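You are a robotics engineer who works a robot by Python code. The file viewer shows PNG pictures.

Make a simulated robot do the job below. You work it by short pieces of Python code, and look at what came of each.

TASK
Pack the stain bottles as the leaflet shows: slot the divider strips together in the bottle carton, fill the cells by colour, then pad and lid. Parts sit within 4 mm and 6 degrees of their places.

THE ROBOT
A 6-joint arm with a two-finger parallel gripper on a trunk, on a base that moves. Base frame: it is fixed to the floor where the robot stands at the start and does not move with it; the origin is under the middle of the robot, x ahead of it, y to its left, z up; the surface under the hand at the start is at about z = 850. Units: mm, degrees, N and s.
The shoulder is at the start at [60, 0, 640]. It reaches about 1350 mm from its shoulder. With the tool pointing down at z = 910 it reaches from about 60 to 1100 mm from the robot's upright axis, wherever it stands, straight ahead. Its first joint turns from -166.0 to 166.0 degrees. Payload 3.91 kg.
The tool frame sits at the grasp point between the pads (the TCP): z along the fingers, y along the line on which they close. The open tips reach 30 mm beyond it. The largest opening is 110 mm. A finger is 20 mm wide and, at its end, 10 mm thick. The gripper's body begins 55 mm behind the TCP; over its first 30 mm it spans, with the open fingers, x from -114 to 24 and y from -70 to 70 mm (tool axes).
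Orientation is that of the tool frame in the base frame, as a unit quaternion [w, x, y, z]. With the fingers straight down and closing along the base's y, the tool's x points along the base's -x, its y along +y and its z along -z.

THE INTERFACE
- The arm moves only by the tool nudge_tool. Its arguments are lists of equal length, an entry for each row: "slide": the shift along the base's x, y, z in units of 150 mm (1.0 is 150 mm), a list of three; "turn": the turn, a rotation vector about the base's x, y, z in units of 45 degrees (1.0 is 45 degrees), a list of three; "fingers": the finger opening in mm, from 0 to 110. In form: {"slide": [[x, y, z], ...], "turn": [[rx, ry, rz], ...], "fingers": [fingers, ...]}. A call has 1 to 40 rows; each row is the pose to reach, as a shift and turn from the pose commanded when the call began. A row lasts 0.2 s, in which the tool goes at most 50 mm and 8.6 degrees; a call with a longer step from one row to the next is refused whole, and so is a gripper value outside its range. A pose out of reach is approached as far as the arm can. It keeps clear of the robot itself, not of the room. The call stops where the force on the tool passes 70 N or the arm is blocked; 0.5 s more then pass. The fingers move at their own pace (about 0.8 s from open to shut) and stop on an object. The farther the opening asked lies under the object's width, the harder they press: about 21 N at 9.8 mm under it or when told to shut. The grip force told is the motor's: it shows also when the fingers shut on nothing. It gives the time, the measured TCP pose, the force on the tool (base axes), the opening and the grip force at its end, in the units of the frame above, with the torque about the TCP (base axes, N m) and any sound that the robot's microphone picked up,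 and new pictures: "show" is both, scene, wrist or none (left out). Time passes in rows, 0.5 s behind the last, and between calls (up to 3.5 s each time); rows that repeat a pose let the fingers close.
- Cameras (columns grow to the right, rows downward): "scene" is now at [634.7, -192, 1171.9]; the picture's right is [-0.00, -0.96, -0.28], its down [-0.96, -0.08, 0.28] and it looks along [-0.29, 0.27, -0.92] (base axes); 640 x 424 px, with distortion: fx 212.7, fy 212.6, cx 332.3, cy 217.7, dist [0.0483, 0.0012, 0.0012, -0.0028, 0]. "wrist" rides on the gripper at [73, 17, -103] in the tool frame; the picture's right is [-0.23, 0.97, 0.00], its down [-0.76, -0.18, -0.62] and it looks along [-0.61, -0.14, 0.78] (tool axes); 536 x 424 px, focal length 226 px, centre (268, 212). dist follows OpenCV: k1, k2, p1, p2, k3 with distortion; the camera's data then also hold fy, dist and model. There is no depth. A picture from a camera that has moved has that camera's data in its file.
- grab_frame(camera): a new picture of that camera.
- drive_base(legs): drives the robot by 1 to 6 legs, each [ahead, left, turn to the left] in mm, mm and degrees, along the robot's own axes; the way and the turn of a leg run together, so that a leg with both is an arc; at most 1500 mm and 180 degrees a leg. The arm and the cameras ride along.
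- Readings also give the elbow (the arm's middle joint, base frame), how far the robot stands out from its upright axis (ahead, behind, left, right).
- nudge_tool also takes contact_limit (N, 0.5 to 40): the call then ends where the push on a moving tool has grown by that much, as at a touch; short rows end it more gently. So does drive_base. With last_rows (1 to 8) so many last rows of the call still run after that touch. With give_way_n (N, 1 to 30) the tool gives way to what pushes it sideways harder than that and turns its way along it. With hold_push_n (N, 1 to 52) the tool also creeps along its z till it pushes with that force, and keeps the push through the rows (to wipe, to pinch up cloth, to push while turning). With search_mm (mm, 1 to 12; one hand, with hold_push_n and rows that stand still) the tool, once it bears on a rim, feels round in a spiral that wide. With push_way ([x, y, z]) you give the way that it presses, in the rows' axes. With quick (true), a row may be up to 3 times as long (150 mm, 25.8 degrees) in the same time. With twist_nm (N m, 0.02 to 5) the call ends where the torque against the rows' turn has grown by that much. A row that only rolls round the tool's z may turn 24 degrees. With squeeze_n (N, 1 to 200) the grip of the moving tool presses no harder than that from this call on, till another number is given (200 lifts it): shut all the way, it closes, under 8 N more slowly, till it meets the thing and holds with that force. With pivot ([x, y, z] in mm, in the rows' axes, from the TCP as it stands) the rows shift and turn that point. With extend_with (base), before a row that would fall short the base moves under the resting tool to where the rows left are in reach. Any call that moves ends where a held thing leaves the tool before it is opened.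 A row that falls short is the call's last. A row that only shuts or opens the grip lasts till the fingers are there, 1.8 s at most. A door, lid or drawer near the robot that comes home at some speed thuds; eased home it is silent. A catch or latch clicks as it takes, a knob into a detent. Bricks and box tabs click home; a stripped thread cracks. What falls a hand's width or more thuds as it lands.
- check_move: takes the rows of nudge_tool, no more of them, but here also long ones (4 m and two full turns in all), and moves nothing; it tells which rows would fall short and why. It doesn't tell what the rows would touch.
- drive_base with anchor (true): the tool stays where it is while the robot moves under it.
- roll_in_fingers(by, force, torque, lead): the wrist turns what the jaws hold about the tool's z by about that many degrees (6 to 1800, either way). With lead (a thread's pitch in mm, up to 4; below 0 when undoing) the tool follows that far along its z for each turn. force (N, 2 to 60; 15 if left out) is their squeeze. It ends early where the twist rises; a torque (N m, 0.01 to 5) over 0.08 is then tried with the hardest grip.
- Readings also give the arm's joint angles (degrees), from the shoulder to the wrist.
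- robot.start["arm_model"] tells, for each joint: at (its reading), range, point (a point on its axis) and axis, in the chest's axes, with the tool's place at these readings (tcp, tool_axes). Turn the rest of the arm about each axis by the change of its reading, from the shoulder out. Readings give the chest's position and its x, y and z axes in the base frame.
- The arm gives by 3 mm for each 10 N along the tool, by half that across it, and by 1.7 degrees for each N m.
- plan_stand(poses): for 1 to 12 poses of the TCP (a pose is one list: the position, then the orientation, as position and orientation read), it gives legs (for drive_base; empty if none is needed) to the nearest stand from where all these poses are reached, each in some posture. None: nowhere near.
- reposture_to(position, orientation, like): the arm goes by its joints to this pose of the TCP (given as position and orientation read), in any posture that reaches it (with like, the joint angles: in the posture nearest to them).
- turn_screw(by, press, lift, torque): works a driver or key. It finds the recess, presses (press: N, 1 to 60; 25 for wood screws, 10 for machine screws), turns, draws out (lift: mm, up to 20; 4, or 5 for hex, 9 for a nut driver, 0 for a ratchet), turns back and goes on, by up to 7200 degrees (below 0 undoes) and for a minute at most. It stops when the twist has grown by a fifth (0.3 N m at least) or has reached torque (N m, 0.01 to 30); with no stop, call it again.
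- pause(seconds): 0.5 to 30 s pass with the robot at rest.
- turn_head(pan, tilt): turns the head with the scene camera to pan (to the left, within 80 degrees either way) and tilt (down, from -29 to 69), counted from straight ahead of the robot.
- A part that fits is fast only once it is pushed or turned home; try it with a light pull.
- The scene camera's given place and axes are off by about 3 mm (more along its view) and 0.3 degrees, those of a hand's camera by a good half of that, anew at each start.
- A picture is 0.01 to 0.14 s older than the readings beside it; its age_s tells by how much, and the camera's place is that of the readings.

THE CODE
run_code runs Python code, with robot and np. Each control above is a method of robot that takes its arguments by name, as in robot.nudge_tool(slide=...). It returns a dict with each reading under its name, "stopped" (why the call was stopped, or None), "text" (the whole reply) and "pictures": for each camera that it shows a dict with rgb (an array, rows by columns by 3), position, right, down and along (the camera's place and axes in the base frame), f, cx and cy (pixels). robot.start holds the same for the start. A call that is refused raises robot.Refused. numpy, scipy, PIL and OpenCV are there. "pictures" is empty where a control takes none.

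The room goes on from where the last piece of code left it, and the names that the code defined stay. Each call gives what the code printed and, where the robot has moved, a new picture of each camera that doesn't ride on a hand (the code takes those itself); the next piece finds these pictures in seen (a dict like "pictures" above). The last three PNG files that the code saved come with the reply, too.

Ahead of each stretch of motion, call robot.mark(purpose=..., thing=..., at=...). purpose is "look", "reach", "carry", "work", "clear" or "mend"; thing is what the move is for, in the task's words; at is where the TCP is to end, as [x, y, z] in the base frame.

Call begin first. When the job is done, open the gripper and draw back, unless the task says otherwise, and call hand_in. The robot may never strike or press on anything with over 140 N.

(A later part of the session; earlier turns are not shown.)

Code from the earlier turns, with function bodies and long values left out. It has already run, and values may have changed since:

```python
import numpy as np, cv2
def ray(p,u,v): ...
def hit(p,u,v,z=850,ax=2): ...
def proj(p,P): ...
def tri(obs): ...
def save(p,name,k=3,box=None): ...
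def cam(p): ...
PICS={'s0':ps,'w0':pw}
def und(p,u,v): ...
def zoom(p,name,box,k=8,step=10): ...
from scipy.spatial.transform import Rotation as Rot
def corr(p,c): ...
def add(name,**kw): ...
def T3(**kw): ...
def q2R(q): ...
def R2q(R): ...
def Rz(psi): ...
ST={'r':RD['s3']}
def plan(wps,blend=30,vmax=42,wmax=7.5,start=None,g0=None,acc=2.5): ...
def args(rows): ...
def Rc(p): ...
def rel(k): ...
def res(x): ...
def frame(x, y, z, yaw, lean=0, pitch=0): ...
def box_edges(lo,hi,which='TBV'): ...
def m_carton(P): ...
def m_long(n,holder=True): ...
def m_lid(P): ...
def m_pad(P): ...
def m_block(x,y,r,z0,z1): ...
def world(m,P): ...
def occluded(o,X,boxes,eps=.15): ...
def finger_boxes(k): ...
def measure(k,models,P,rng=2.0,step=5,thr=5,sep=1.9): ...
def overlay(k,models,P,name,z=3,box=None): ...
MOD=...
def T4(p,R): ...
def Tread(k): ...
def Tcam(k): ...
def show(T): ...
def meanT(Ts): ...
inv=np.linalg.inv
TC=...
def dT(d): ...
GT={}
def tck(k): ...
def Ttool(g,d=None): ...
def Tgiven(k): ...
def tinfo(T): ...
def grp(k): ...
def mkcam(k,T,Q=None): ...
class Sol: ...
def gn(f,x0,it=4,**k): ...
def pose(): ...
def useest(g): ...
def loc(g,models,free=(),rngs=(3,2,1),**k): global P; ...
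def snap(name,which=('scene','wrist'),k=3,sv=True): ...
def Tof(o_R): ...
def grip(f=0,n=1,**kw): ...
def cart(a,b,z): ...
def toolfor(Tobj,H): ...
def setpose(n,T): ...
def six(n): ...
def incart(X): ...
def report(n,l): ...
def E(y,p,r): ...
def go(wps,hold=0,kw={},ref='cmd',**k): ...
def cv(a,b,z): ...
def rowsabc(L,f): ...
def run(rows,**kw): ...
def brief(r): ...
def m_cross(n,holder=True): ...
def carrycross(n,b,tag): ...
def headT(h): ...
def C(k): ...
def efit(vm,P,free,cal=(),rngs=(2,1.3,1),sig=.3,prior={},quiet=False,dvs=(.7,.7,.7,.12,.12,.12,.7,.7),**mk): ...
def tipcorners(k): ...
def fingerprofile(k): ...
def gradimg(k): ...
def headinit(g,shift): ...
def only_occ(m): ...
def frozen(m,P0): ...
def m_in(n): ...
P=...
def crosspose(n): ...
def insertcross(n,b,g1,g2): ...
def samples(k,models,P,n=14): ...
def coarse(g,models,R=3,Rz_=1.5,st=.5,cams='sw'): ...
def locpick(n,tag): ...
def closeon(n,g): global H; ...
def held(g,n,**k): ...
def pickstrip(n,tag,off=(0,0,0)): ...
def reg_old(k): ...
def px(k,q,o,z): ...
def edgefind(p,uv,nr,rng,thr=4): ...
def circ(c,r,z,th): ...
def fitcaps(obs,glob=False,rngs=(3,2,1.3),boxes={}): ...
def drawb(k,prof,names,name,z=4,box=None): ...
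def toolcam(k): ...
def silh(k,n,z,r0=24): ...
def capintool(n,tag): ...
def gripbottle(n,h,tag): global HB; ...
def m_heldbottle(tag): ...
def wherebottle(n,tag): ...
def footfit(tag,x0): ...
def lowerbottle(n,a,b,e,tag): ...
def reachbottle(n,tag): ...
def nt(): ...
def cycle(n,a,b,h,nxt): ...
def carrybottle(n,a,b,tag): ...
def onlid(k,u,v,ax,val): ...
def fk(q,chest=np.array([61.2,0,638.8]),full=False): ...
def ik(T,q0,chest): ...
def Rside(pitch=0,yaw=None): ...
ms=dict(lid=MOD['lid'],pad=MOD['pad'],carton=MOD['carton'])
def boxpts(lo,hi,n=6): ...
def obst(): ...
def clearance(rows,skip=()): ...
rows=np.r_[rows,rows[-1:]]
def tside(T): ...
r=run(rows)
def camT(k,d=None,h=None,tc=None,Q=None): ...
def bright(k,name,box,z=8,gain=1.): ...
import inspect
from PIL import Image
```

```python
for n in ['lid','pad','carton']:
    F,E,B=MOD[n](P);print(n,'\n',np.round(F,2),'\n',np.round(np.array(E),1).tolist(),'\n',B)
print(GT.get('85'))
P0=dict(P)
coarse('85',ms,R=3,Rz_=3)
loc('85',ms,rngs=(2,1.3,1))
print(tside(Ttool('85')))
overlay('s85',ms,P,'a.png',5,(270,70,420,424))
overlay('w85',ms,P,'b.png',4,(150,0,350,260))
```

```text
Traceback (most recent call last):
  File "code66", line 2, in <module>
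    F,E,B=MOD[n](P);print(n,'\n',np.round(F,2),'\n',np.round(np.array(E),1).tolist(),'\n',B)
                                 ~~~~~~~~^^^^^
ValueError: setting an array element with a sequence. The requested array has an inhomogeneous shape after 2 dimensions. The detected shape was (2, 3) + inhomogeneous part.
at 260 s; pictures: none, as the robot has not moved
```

```python
for n in ['lid','pad','carton']:
    F,E,B=MOD[n](P);print(n,'\n',F,'\n',np.round(np.array(E,float),1).tolist(),'\n',B)
print(GT.get('85'))
P0=dict(P)
coarse('85',ms,R=3,Rz_=3)
loc('85',ms,rngs=(2,1.3,1))
print(tside(Ttool('85')))
overlay('s85',ms,P,'a.png',4,(270,70,420,424))
overlay('w85',ms,P,'b.png',4,(150,0,350,260))
```

```text
lid 
 (array([ 454.12, -302.26,  896.01]), array([[ 0.98, -0.18,  0.  ],
       [ 0.18,  0.98,  0.  ],
       [ 0.  ,  0.  ,  1.  ]])) 
 [[[-92.2, -124.9, 0.0], [92.2, -124.9, 0.0]], [[-92.2, -124.9, -33.4], [92.2, -124.9, -33.4]], [[-92.2, -124.9, -33.4], [-92.2, -124.9, 0.0]], [[92.2, -124.9, 0.0], [92.2, 124.9, 0.0]], [[92.2, -124.9, -33.4], [92.2, 124.9, -33.4]], [[92.2, -124.9, -33.4], [92.2, -124.9, 0.0]], [[92.2, 124.9, 0.0], [-92.2, 124.9, 0.0]], [[92.2, 124.9, -33.4], [-92.2, 124.9, -33.4]], [[92.2, 124.9, -33.4], [92.2, 124.9, 0.0]], [[-92.2, 124.9, 0.0], [-92.2, -124.9, 0.0]], [[-92.2, 124.9, -33.4], [-92.2, -124.9, -33.4]], [[-92.2, 124.9, -33.4], [-92.2, 124.9, 0.0]]] 
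 [((np.float64(-92.24749799541274), np.float64(-124.92951505776075), np.float64(-33.36148032194749)), (np.float64(92.24749799541274), np.float64(124.92951505776075), 0))]
pad 
 (array([ 411.5 , -310.48,  899.35]), array([[ 0.98, -0.19,  0.  ],
       [ 0.19,  0.98,  0.  ],
       [ 0.  ,  0.  ,  1.  ]])) 
 [[[-82.1, -110.6, 0.0], [82.1, -110.6, 0.0]], [[82.1, -110.6, 0.0], [82.1, 110.6, 0.0]], [[82.1, 110.6, 0.0], [-82.1, 110.6, 0.0]], [[-82.1, 110.6, 0.0], [-82.1, -110.6, 0.0]]] 
 [((np.float64(-82.05909411055637), np.float64(-110.61135248255215), -3), (np.float64(82.05909411055637), np.float64(110.61135248255215), 0))]
carton 
 (array([437.78,  -4.13,   0.  ]), array([[ 0.98, -0.18,  0.  ],
       [ 0.18,  0.98,  0.  ],
       [ 0.  ,  0.  ,  1.  ]])) 
 [[[-88.1, -120.5, 944.6], [88.1, -120.5, 944.6]], [[-88.1, -120.5, 862.6], [88.1, -120.5, 862.6]], [[-88.1, -120.5, 862.6], [-88.1, -120.5, 944.6]], [[88.1, -120.5, 944.6], [88.1, 120.5, 944.6]], [[88.1, -120.5, 862.6], [88.1, 120.5, 862.6]], [[88.1, -120.5, 862.6], [88.1, -120.5, 944.6]], [[88.1, 120.5, 944.6], [-88.1, 120.5, 944.6]], [[88.1, 120.5, 862.6], [-88.1, 120.5, 862.6]], [[88.1, 120.5, 862.6], [88.1, 120.5, 944.6]], [[-88.1, 120.5, 944.6], [-88.1, -120.5, 944.6]], [[-88.1, 120.5, 862.6], [-88.1, -120.5, 862.6]], [[-88.1, 120.5, 862.6], [-88.1, 120.5, 944.6]], [[-84.2, -116.7, 944.6], [84.2, -116.7, 944.6]], [[84.2, -116.7, 944.6], [84.2, 116.7, 944.6]], [[84.2, 116.7, 944.6], [-84.2, 116.7, 944.6]], [[-84.2, 116.7, 944.6], [-84.2, -116.7, 944.6]], [[-84.2, -112.7, 866.7], [-84.2, 112.7, 866.7]], [[84.2, -112.7, 866.7], [84.2, 112.7, 866.7]], [[-81.2, -112.7, 924.5], [-33.5, -112.7, 924.5]], [[-81.2, -116.7, 924.5], [-33.5, -116.7, 924.5]], [[-84.2, -112.7, 866.7], [-30.5, -112.7, 866.7]], [[-23.4, -112.7, 924.5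], [23.4, -112.7, 924.5]], [[-23.4, -116.7, 924.5], [23.4, -116.7, 924.5]], [[-26.4, -112.7, 866.7], [26.4, -112.7, 866.7]], [[33.5, -112.7, 924.5], [81.2, -112.7, 924.5]], [[33.5, -116.7, 924.5], [81.2, -116.7, 924.5]], [[30.5, -112.7, 866.7], [84.2, -112.7, 866.7]], [[-30.5, -112.7, 866.7], [-30.5, -112.7, 920.5]], [[-26.4, -112.7, 866.7], [-26.4, -112.7, 920.5]], [[26.4, -112.7, 866.7], [26.4, -112.7, 920.5]], [[30.5, -112.7, 866.7], [30.5, -112.7, 920.5]], [[-81.2, 112.7, 924.5], [-33.5, 112.7, 924.5]], [[-81.2, 116.7, 924.5], [-33.5, 116.7, 924.5]], [[-84.2, 112.7, 866.7], [-30.5, 112.7, 866.7]], [[-23.4, 112.7, 924.5], [23.4, 112.7, 924.5]], [[-23.4, 116.7, 924.5], [23.4, 116.7, 924.5]], [[-26.4, 112.7, 866.7], [26.4, 112.7, 866.7]], [[33.5, 112.7, 924.5], [81.2, 112.7, 924.5]], [[33.5, 116.7, 924.5], [81.2, 116.7, 924.5]], [[30.5, 112.7, 866.7], [84.2, 112.7, 866.7]], [[-30.5, 112.7, 866.7], [-30.5, 112.7, 920.5]], [[-26.4, 112.7, 866.7], [-26.4, 112.7, 920.5]], [[26.4, 112.7, 866.7], [26.4, 112.7, 920.5]], [[30.5, 112.7, 866.7], [30.5, 112.7, 920.5]]] 
 [((np.float64(-88.07693024129483), np.float64(-120.5299102749714), np.float64(862.6489912694676)), (np.float64(-84.22940732496775), np.float64(120.5299102749714), np.float64(944.5533741934969))), ((np.float64(84.22940732496775), np.float64(-120.5299102749714), np.float64(862.6489912694676)), (np.float64(88.07693024129483), np.float64(120.5299102749714), np.float64(944.5533741934969))), ((np.float64(-88.07693024129483), np.float64(-120.5299102749714), np.float64(862.6489912694676)), (np.float64(88.07693024129483), np.float64(-116.68238735864432), np.float64(944.5533741934969))), ((np.float64(-88.07693024129483), np.float64(116.68238735864432), np.float64(862.6489912694676)), (np.float64(88.07693024129483), np.float64(120.5299102749714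), np.float64(944.5533741934969))), ((np.float64(-88.07693024129483), np.float64(-120.5299102749714), np.float64(862.6489912694676)), (np.float64(88.07693024129483), np.float64(120.5299102749714), np.float64(866.697222125417))), ((np.float64(-84.22940732496775), np.float64(-116.68238735864432), np.float64(866.697222125417)), (np.float64(-30.5217789373489), np.float64(-112.68146249240654), np.float64(924.4621223579522))), ((np.float64(-26.416373676789128), np.float64(-116.68238735864432), np.float64(866.697222125417)), (np.float64(26.416373676789128), np.float64(-112.68146249240654), np.float64(924.4621223579522))), ((np.float64(30.5217789373489), np.float64(-116.68238735864432), np.float64(866.697222125417)), (np.float64(84.22940732496775), np.float64(-112.68146249240654), np.float64(924.4621223579522))), ((np.float64(-84.22940732496775), np.float64(112.68146249240654), np.float64(866.697222125417)), (np.float64(-30.5217789373489), np.float64(116.68238735864432), np.float64(924.4621223579522))), ((np.float64(-26.416373676789128), np.float64(112.68146249240654), np.float64(866.697222125417)), (np.float64(26.416373676789128), np.float64(116.68238735864432), np.float64(924.4621223579522))), ((np.float64(30.5217789373489), np.float64(112.68146249240654), np.float64(866.697222125417)), (np.float64(84.22940732496775), np.float64(116.68238735864432), np.float64(924.4621223579522))), ((np.float64(88.07693024129483), -72, np.float64(862.6489912694676)), (np.float64(98.07693024129483), 72, np.float64(874.6489912694676))), ((-50, np.float64(-130.5299102749714), np.float64(862.6489912694676)), (50, np.float64(-120.5299102749714), np.float64(874.6489912694676))), ((np.float64(-98.07693024129483), -72, np.float64(862.6489912694676)), (np.float64(-88.07693024129483), 72, np.float64(874.6489912694676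))), ((-50, np.float64(120.5299102749714), np.float64(862.6489912694676)), (50, np.float64(130.5299102749714), np.float64(874.6489912694676)))]
None
coarse [-1.   0.5  3. ]

s85 [0. 0.] {'lid': (99, 0.45), 'pad': (58, 0.56), 'carton': (27, 0.47)}
w85 [-0.94  1.01  1.02  0.09  0.07  0.27] {'lid': (46, 0.18), 'pad': (89, 0.18)}
true [ 254.68 -339.63  898.41  -78.91    0.39   89.92] read [ 253.5  -338.9   897.4   -78.98    0.11   90.01]
[-240.25 -297.26  898.41    0.77    0.08    0.39]
at 260 s; pictures: a.png, b.png
```

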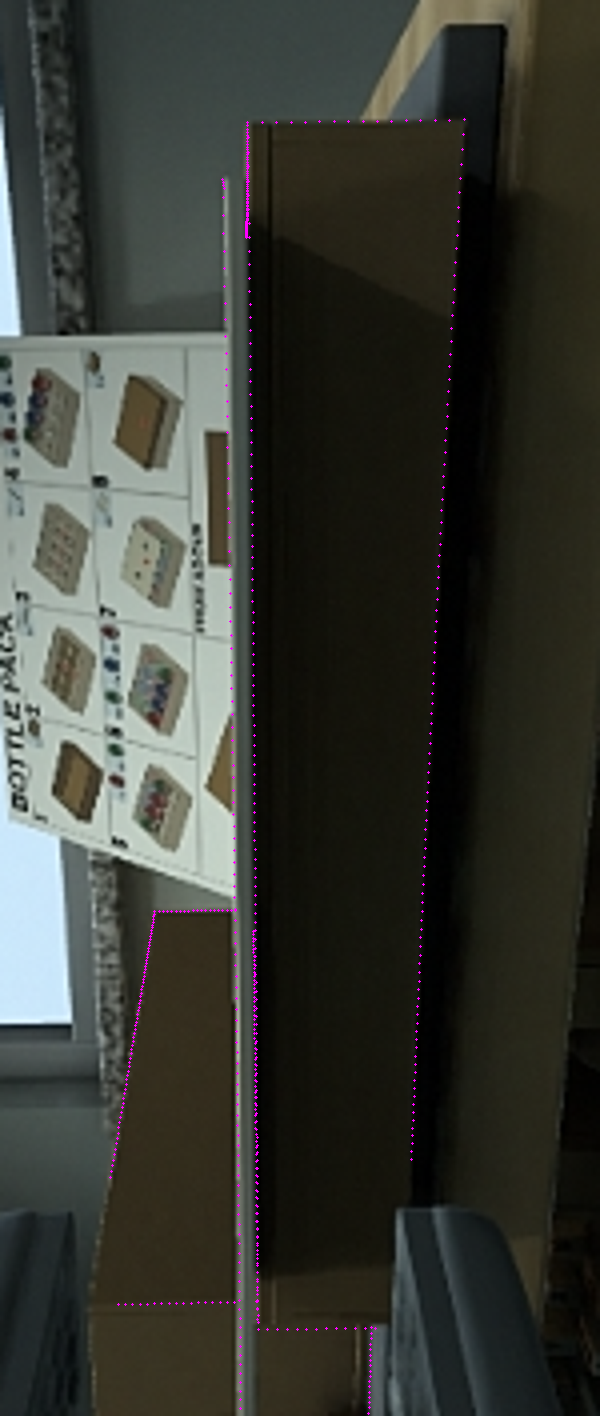

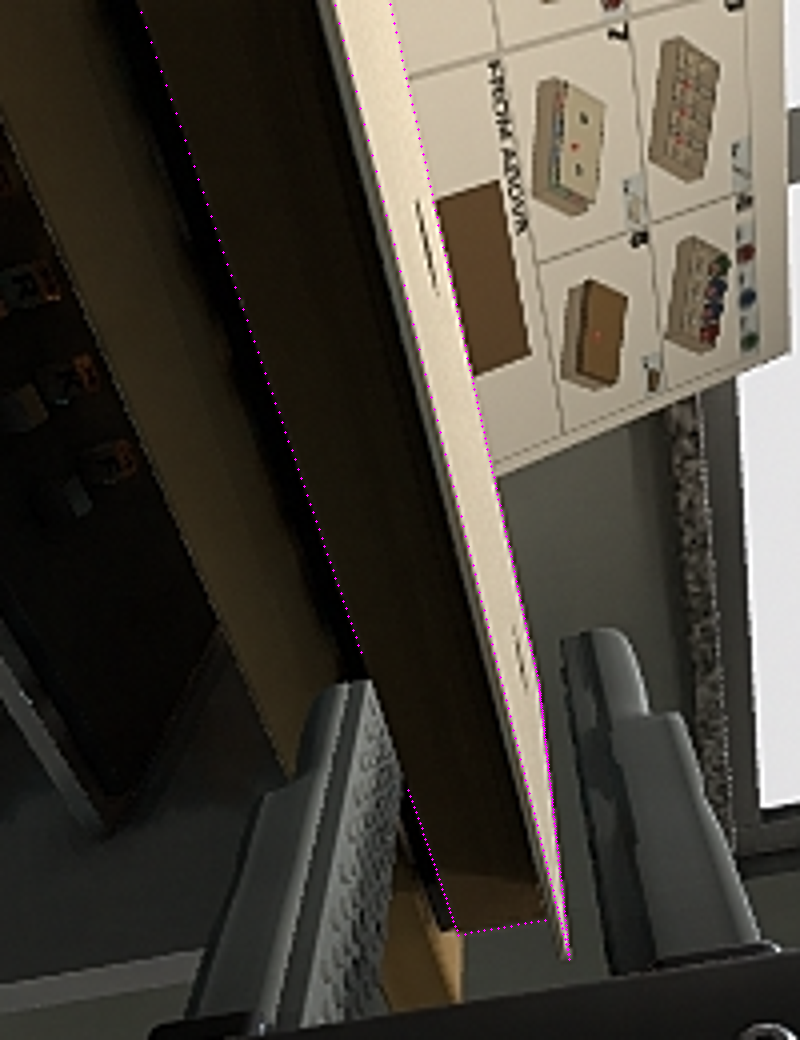

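```python
p,R=ST['cmd']
tgt=p+cv(62,0,-0.3)
rows=plan([(tgt,None,14)],start=ST['cmd'],vmax=22,acc=2)
rows=np.r_[rows,rows[-1:]]
print(np.round(rows,1))
robot.mark(purpose='reach',thing='pad',at=[float(x) for x in tgt])
run(rows)
snap('86',sv=False)
coarse('86',ms,R=3,Rz_=3)
loc('86',ms,rngs=(2,1.3,1))
print(tside(Ttool('86')))
overlay('s86',ms,P,'a.png',3,(220,0,480,424))
overlay('w86',ms,P,'b.png',4,(150,0,350,260))
```

```text
[[ 5.1  0.9 -0.   0.   0.   0.  28.7]
 [20.3  3.7 -0.1  0.   0.   0.  24.7]
 [40.7  7.4 -0.2  0.   0.   0.  19.3]
 [55.9 10.2 -0.3  0.   0.   0.  15.3]
 [61.  11.1 -0.3  0.   0.   0.  14. ]
 [61.  11.1 -0.3  0.   0.   0.  14. ]]
t 261.5 pose [ 313.7  -326.9   897.3   -79.51    0.19   89.84] F [0.1, -0.6, -0.8] M [-0.01, 0.02, 0.0] gap 14.9 grip 0.0 stop None
   read-cmd [-2.12  1.02 -0.1   0.16  0.19 -0.19]
coarse [-2.   0.5  3. ]

s86 [0. 0.] {'lid': (145, 0.3), 'pad': (63, 0.61), 'carton': (12, 0.49)}
w86 [-2.28  0.99  2.26  0.14  0.24  0.16] {'lid': (38, 0.08), 'pad': (40, 0.13)}
true [ 316.34 -328.74  898.27  -79.27    0.35   89.71] read [ 313.7  -326.9   897.3   -79.51    0.19   89.84]
[-177.64 -297.6   898.27    0.41    0.29    0.35]
at 261 s; pictures: scene, a.png, b.png
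```

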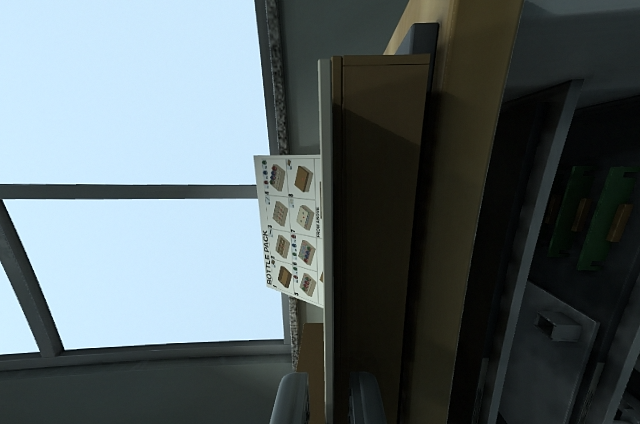

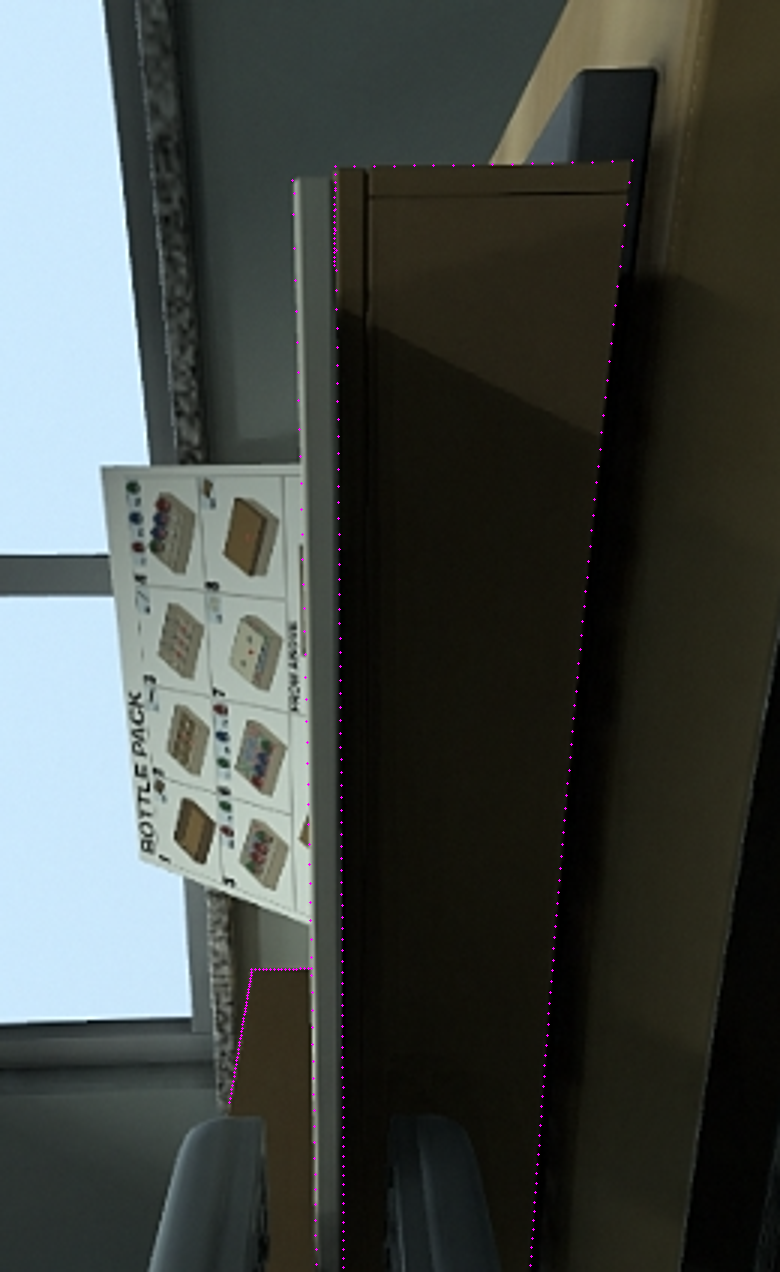

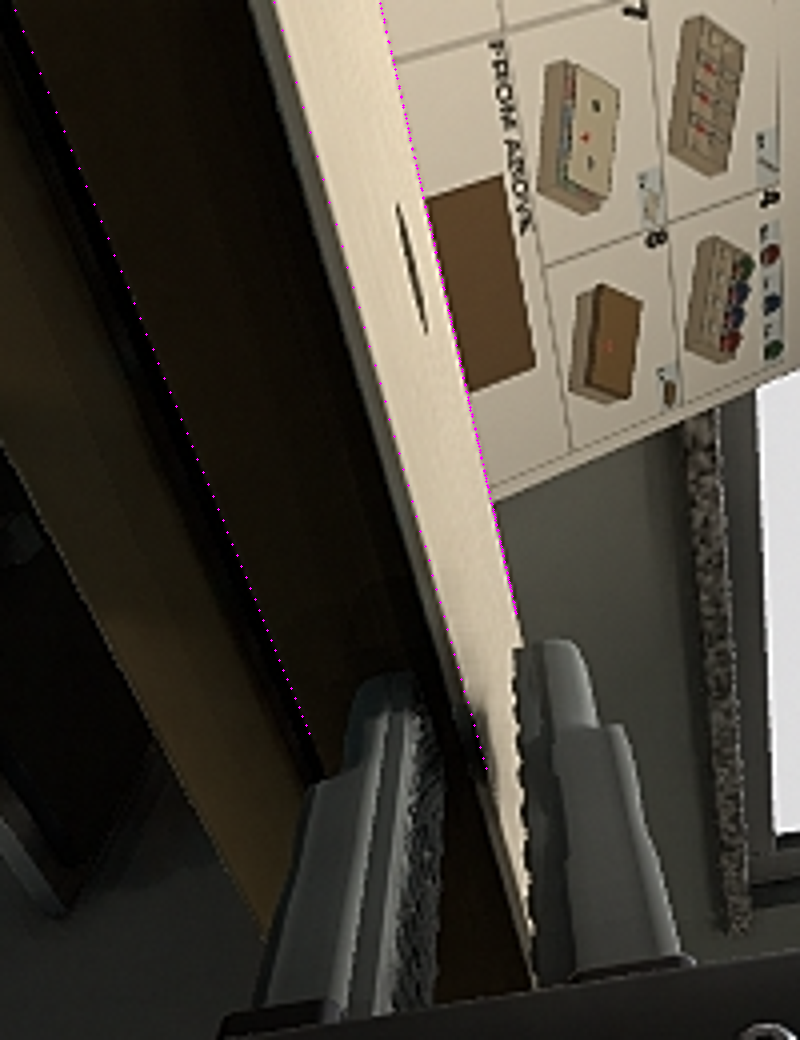

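```python
robot.mark(purpose='reach',thing='pad',at=[float(x) for x in ST['cmd'][0]])
r=grip(0,1,squeeze_n=200)
snap('87',sv=False)
if r['finger_gap']<4 and r['gripper_force']>10:
    p,R=ST['cmd']
    w=[(p+cv(0,0,40),None,0),(p+cv(12,35,92),None,0)]
    rows=plan(w,start=ST['cmd'],blend=30,vmax=30,acc=2.5)
    print(robot.check_move(**args(rows))['text'])
    robot.mark(purpose='carry',thing='pad',at=[float(x) for x in cart(-119,0,948)])
    run(np.r_[rows,rows[-1:]])
    snap('88',k=2)
```

```text
t 262.0 pose [ 313.5  -327.4   897.    -79.56   -0.11   89.99] F [-0.1, 0.1, 0.3] M [0.01, 0.02, 0.05] gap 2.4 grip 21.0 stop None
   > mean force: [-0.01, -0.02, -0.08]
   read-cmd [-2.32  0.52 -0.4  -0.11 -0.01 -0.24]
every row is in reach
t 263.6 pose [ 319.2  -290.6   990.5   -79.61   -0.04   89.82] F [0.7, 0.1, 0.1] M [0.02, 0.02, 0.01] gap 2.4 grip 21.4 stop None
   read-cmd [-2.16  0.74  1.1  -0.07  0.17 -0.29]
at 264 s; pictures: scene, s88.png, w88.png
```

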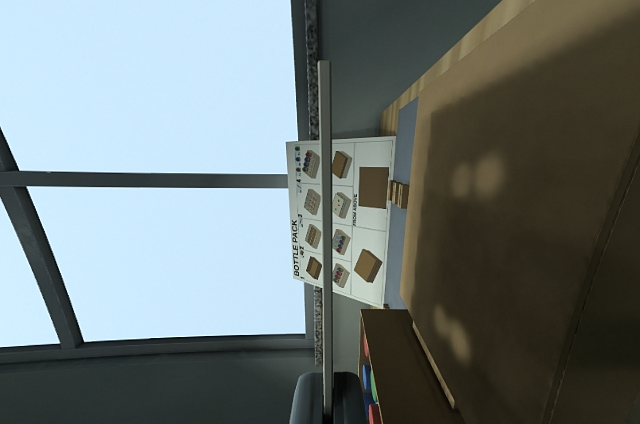

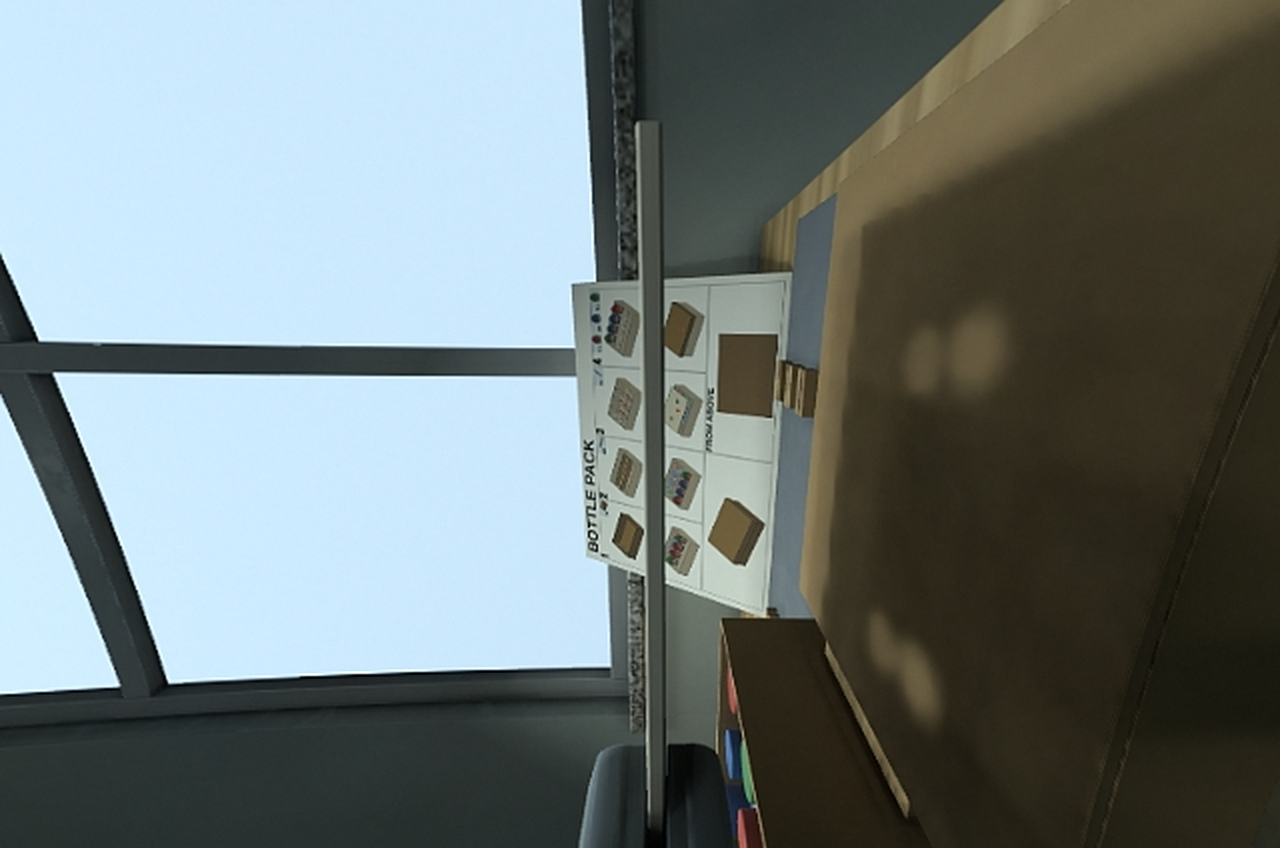

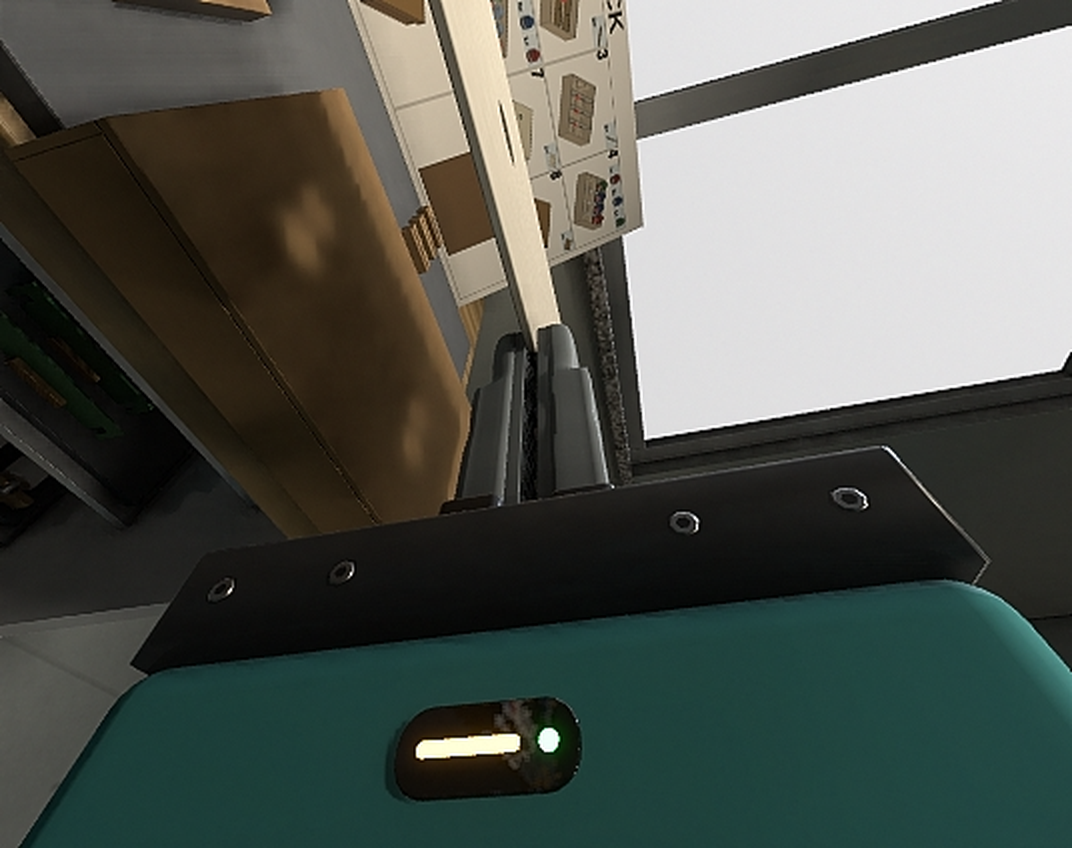

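```python
Ppad0={k:P[k] for k in P if k[0]=='p' and k not in('pitch','pitchL')}
Tpad0=frame(P['px'],P['py'],P['pz'],P['pyaw']);Tpad0=T4(Tpad0[0],Tpad0[1])
H0=inv(Ttool('86'))@Tpad0
print('H from before pinch',show(H0))
def m_pad2(P):
    w,l,t=P['pW']/2,P['pL']/2,P['pt']
    F=frame(P['px'],P['py'],P['pz'],P['pyaw'],P.get('plean',0),P.get('ppit',0))
    c=[(-w,-l),(w,-l),(w,l),(-w,l)];E=[]
    for i in range(4):
        a,b=c[i],c[(i+1)%4]
        E+=[[(*a,0),(*b,0)],[(*a,-t),(*b,-t)],[(*a,-t),(*a,0)]]
    return F,E,[((-w,-l,-t),(w,l,0))]
def setobj(pre,T,names=('x','y','z','yaw','lean','pit')):
    # invert frame()
    from scipy.optimize import least_squares
    def res(v):
        F=frame(*v);return np.r_[F[0]-T[:3,3],100*(F[1]-T[:3,:3]).ravel()]
    v=least_squares(res,[*T[:3,3],10,0,0]).x
    for n,x in zip(names,v):P[pre+n]=x
def getobj(pre):
    F=frame(P[pre+'x'],P[pre+'y'],P[pre+'z'],P[pre+'yaw'],P.get(pre+'lean',0),P.get(pre+'pit',0));return T4(F[0],F[1])
print(frame(0,0,0,0,5,0)[1],frame(0,0,0,0,0,5)[1])
GT['88']=np.zeros(6)
setobj('p',Ttool('88')@H0)
m1=dict(lid=MOD['lid'],carton=MOD['carton'],pad=only_occ(m_pad2))
coarse('88',m1,R=3,Rz_=3)
loc('88',m1)
print(tside(Ttool('88')))
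setobj('p',Ttool('88')@H0)
m2=dict(lid=MOD['lid'],carton=MOD['carton'],pad=m_pad2)
overlay('s88',m2,P,'a.png',3,(220,0,640,424))
overlay('w88',m2,P,'b.png',4,(0,0,350,270))
```

```text
H from before pinch [  0.23   1.56  96.89 -69.73 -69.37 -69.44]
[[ 1.    0.    0.09]
 [ 0.    1.    0.  ]
 [-0.09  0.    1.  ]] [[ 1.    0.    0.  ]
 [ 0.    1.   -0.09]
 [ 0.    0.09  1.  ]]
coarse [-1.    2.    0.75]

s88 [0. 0.] {'lid': (136, 0.16), 'carton': (9, 0.07)}
w88 [-0.97  1.29  1.3   0.06  0.2  -0.17] {'lid': (154, 0.29)}
true [ 320.65 -291.32  991.79  -79.41   -0.21   89.77] read [ 319.2  -290.6   990.5   -79.61   -0.04   89.82]
[-166.69 -261.56  991.79    0.26    0.23   -0.21]
at 264 s; pictures: a.png, b.png
```

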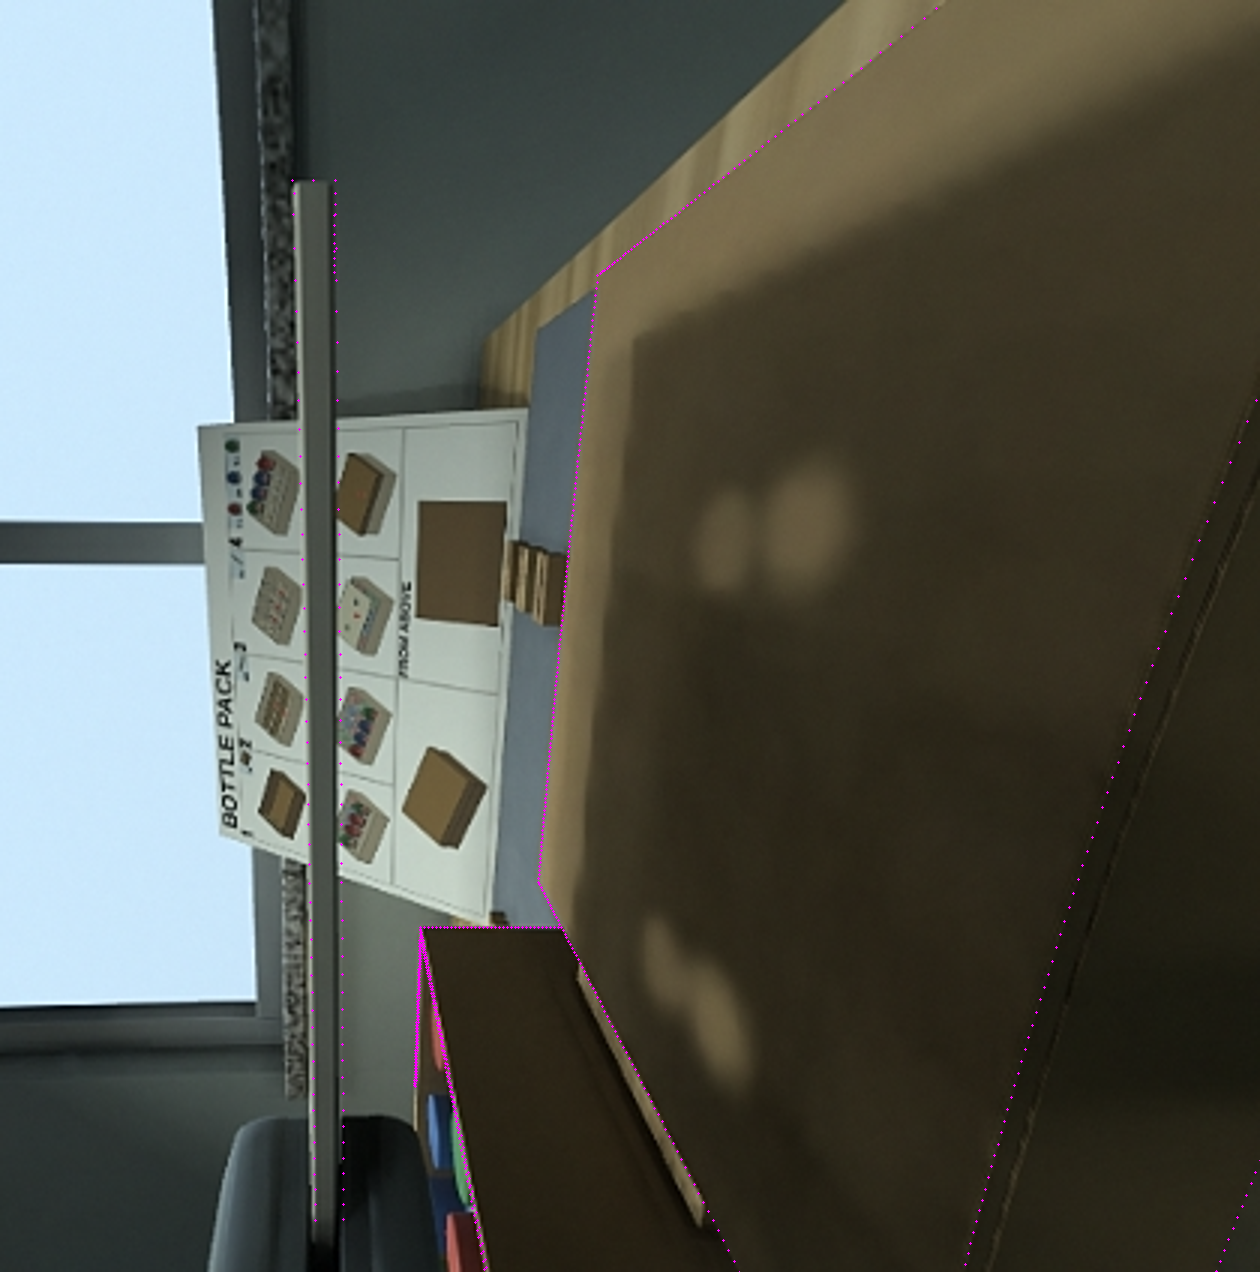

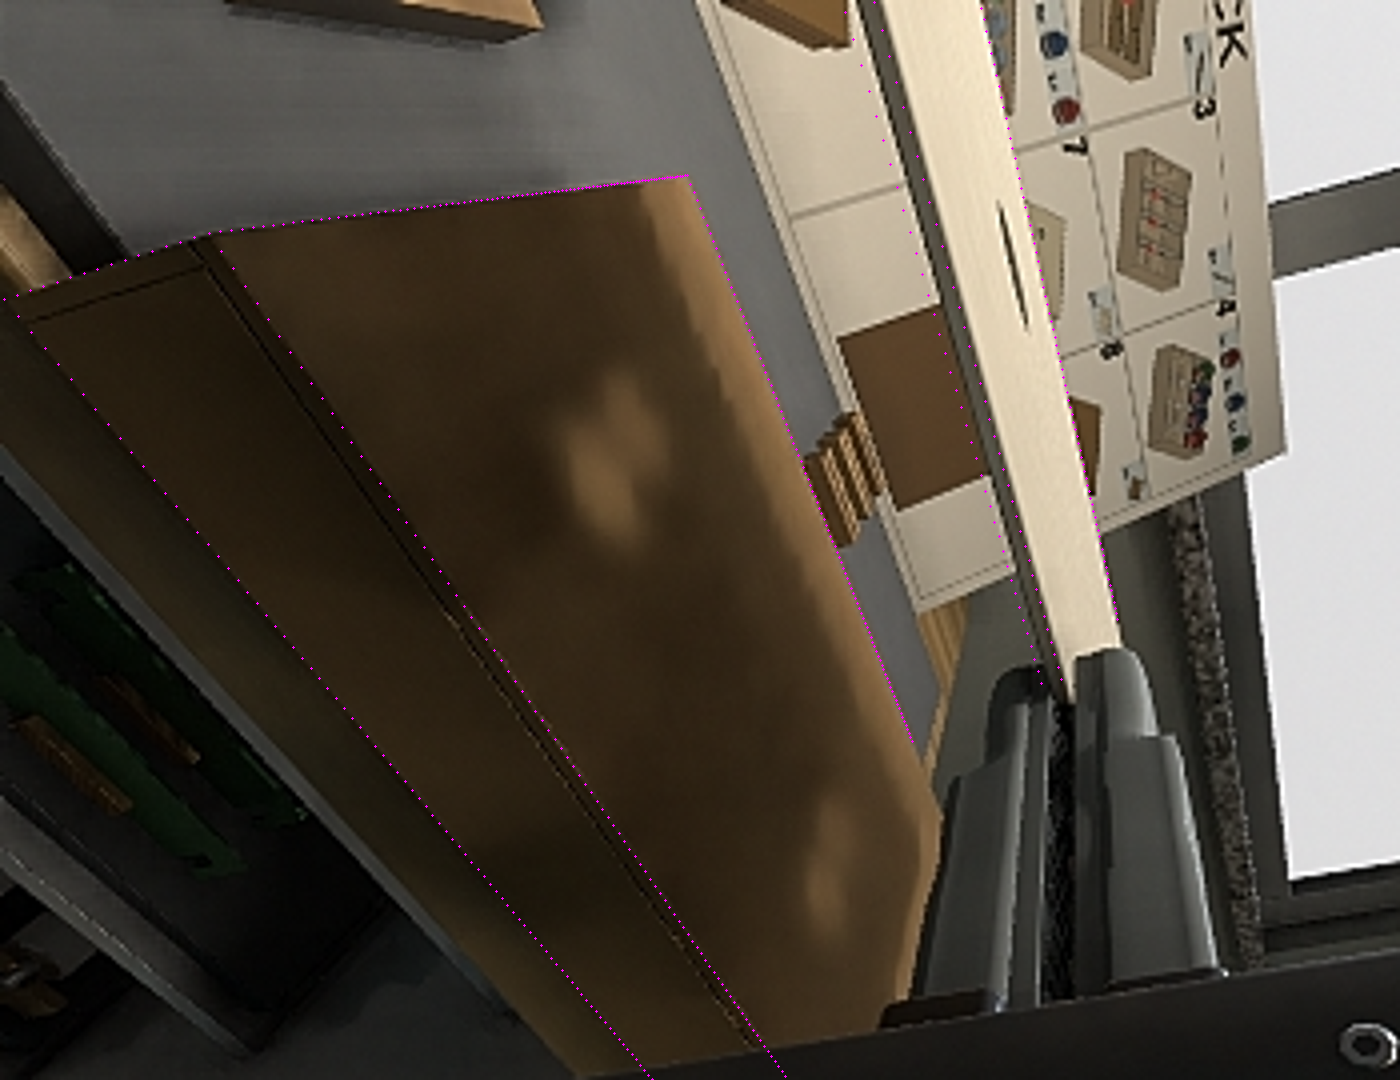

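```python
print({k:round(P[k],2) for k in ['px','py','pz','pyaw','plean','ppit','pt']})
P['pz']+=0.6
loc('88',m2,free=['px','py','pz','pyaw','plean','ppit','pt'],rngs=(2.5,2,1.3,1),prior={'px':1,'py':1,'pyaw':.3})
print({k:round(P[k],2) for k in ['px','py','pz','pyaw','plean','ppit','pt']})
H1=inv(Ttool('88'))@getobj('p');print(show(H1),show(inv(H0)@H1))
overlay('s88',m2,P,'a.png',3,(220,0,640,424))
overlay('w88',m2,P,'b.png',6,(180,0,330,200))
```

```text
{'px': np.float64(415.86), 'py': np.float64(-273.29), 'pz': np.float64(992.96), 'pyaw': np.float64(10.54), 'plean': np.float64(-0.06), 'ppit': np.float64(-0.56), 'pt': 3}
px 414.61(0.57), py -272.87(0.19), pz 993.05(0.10), pyaw 10.80(0.27), plean 0.20(0.06), ppit -0.25(0.05), pt 2.44(0.04)
s88 [0. 0.] {'lid': (136, 0.16), 'pad': (79, 0.7), 'carton': (9, 0.07)}
w88 [-0.97  1.29  1.3   0.06  0.2  -0.17] {'lid': (154, 0.29), 'pad': (99, 0.15)}
true [ 320.66 -291.32  991.79  -79.41   -0.21   89.77] read [ 319.2  -290.6   990.5   -79.61   -0.04   89.82]
{'px': np.float64(414.61), 'py': np.float64(-272.87), 'pz': np.float64(993.05), 'pyaw': np.float64(10.8), 'plean': np.float64(0.2), 'ppit': np.float64(-0.25), 'pt': np.float64(2.44)}
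[  0.87   1.66  95.74 -69.44 -69.13 -69.14] [-1.15  0.64  0.1   0.3   0.25  0.26]
at 264 s; pictures: a.png, b.png
```

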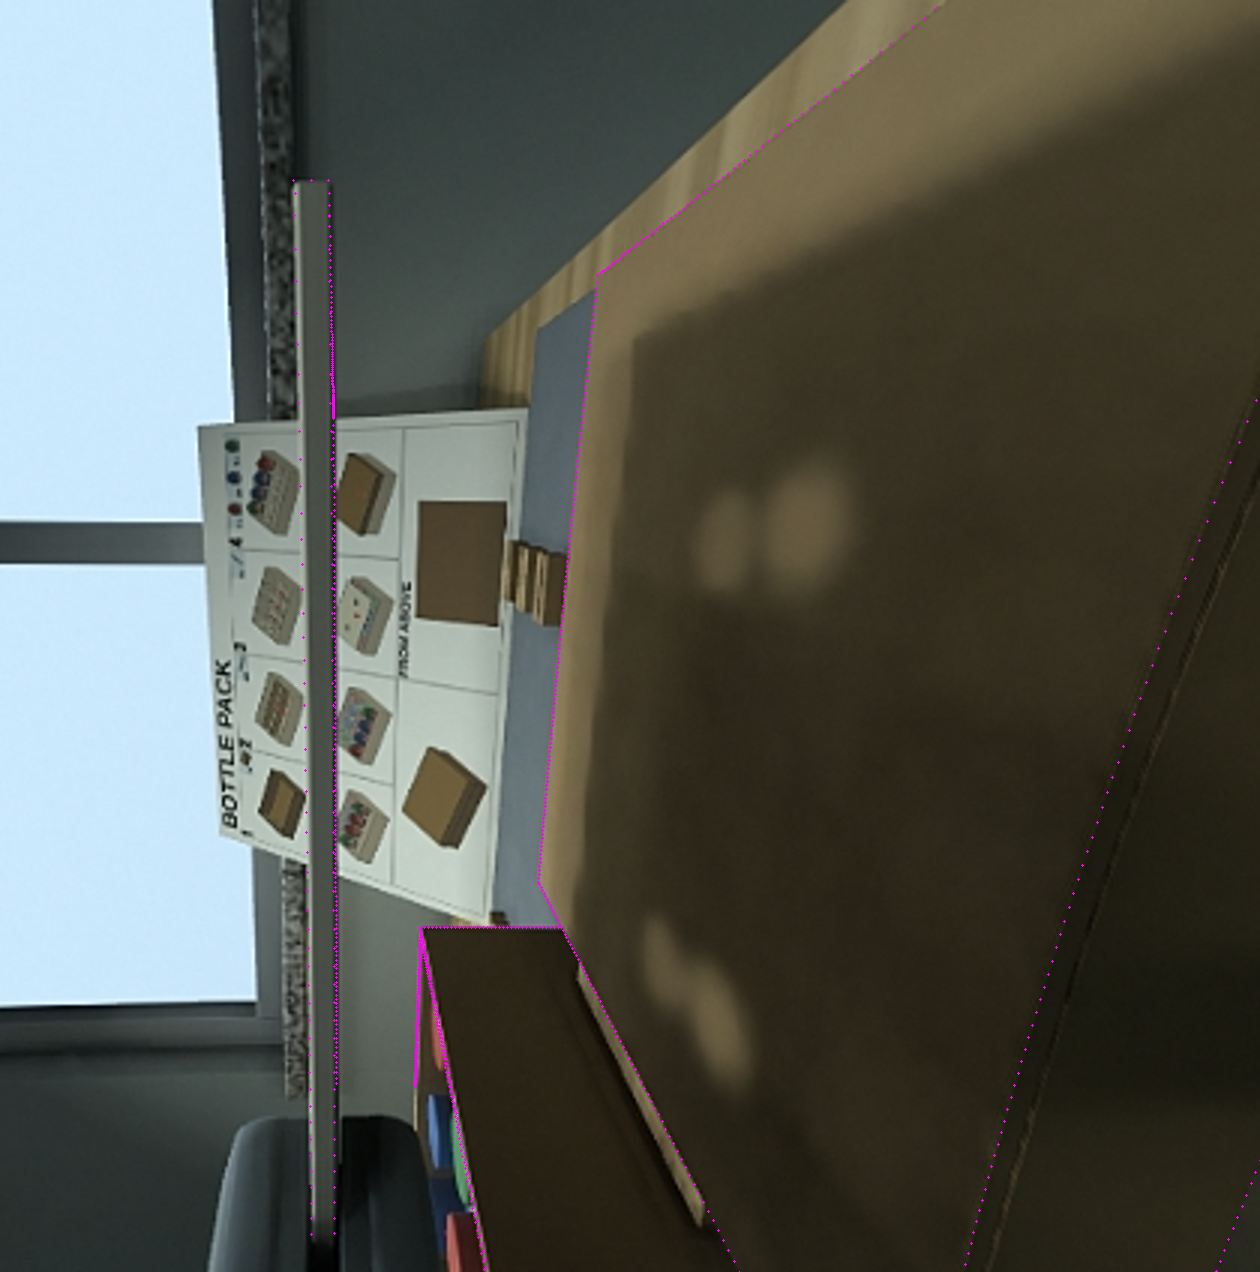

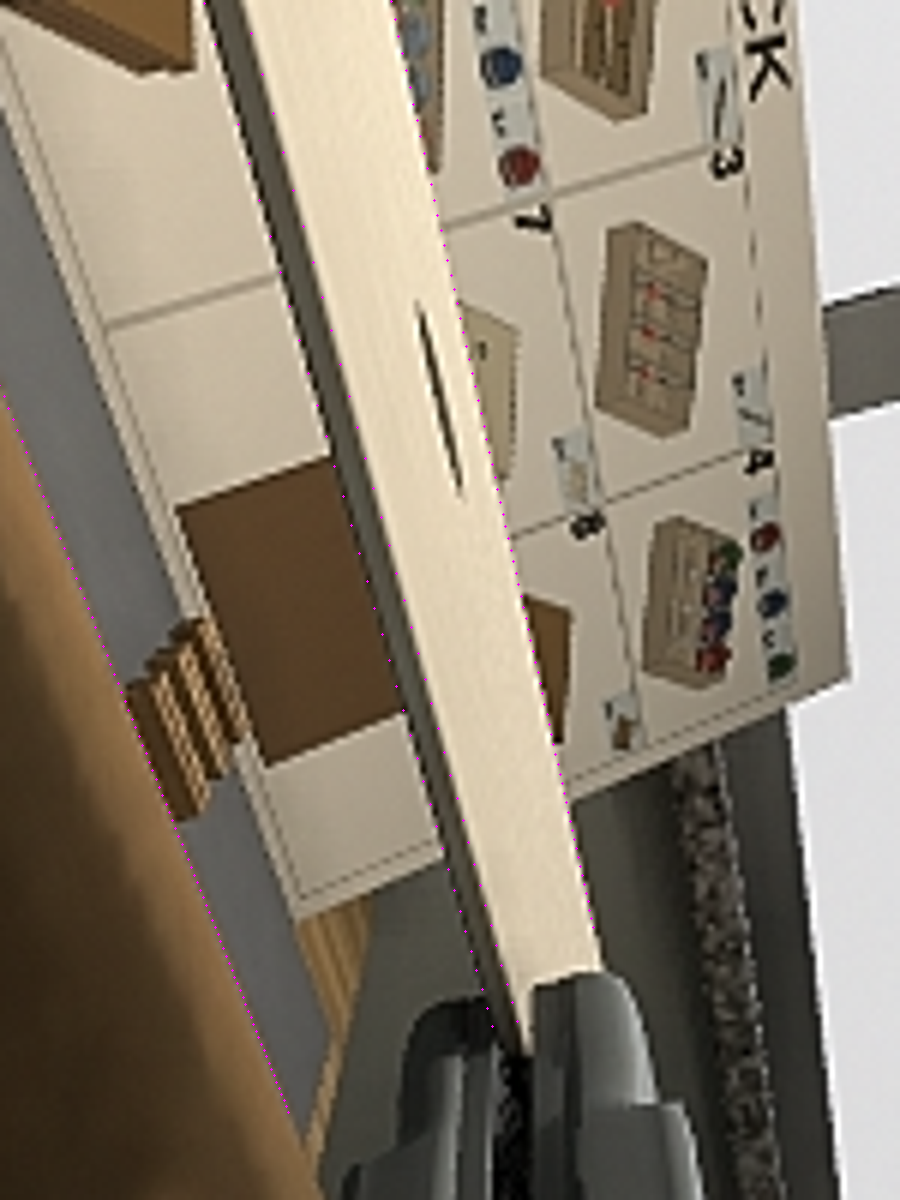

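```python
P['pt']=2.5
Hp=H1.copy();Hp[:3,3]=(H0[:3,3]+H1[:3,3])/2;Hp[:3,:3]=Rot.from_matrix([H0[:3,:3],H1[:3,:3]]).mean(weights=[1,2]).as_matrix()
def padpose(a_near,zb,slope,b=0):
    # top-centre frame of pad whose near bottom edge is at a_near, zb
    F=frame(0,0,0,P['cyaw'],slope,0);Rm=F[1]
    return T4(cart(a_near,b,zb)+Rm@[P['pW']/2,0,P['pt']],Rm)
pp,Rp=toolfor(padpose(-105.5,945.2,1.74),Hp);print(tside(T4(pp,Rp.as_matrix())))
w=[(cart(-135,-60,988),Rp,0),(pp+[0,0,17]+cv(-1,0,0),Rp,0)]
rows=plan(w,start=ST['cmd'],blend=50,vmax=40,acc=3.2)
print(np.round(rows,1));print(clearance(rows,skip=('pad',)))
print(robot.check_move(**args(rows))['text'])
robot.mark(purpose='carry',thing='pad',at=[float(x) for x in pp])
run(np.r_[rows,rows[-1:]])
snap('89',k=2)
```

```text
[-119.72   -0.33  946.72   -0.12    1.86    0.14]
[[ -0.2   6.2  -0.   -0.    0.1  -0.    0. ]
 [ -0.7  24.7  -0.2  -0.    0.2  -0.1   0. ]
 [ -1.5  55.5  -0.4  -0.1   0.5  -0.1   0. ]
 [ -2.6  95.   -0.7  -0.1   0.9  -0.2   0. ]
 [ -3.7 134.5  -0.9  -0.1   1.2  -0.3   0. ]
 [ -4.7 174.   -1.7  -0.2   1.6  -0.4   0. ]
 [ -4.7 213.1  -7.   -0.2   1.8  -0.5   0. ]
 [ -3.5 242.3 -16.6  -0.2   1.9  -0.5   0. ]
 [ -2.6 259.5 -23.4  -0.2   1.9  -0.5   0. ]
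 [ -2.3 265.2 -25.7  -0.2   1.9  -0.5   0. ]]
{'table': 59, 'mat': 59, 'carton': 3, 'lid': 39}
every row is in reach
t 266.6 pose [316.6  -26.3  965.5  -79.79   0.03  88.39] F [-0.8, 0.0, -0.3] M [0.02, 0.03, -0.03] gap 2.4 grip 21.5 stop None
   read-cmd [-2.47 -0.21  1.78 -0.07 -0.27  0.02]
at 267 s; pictures: scene, s89.png, w89.png
```

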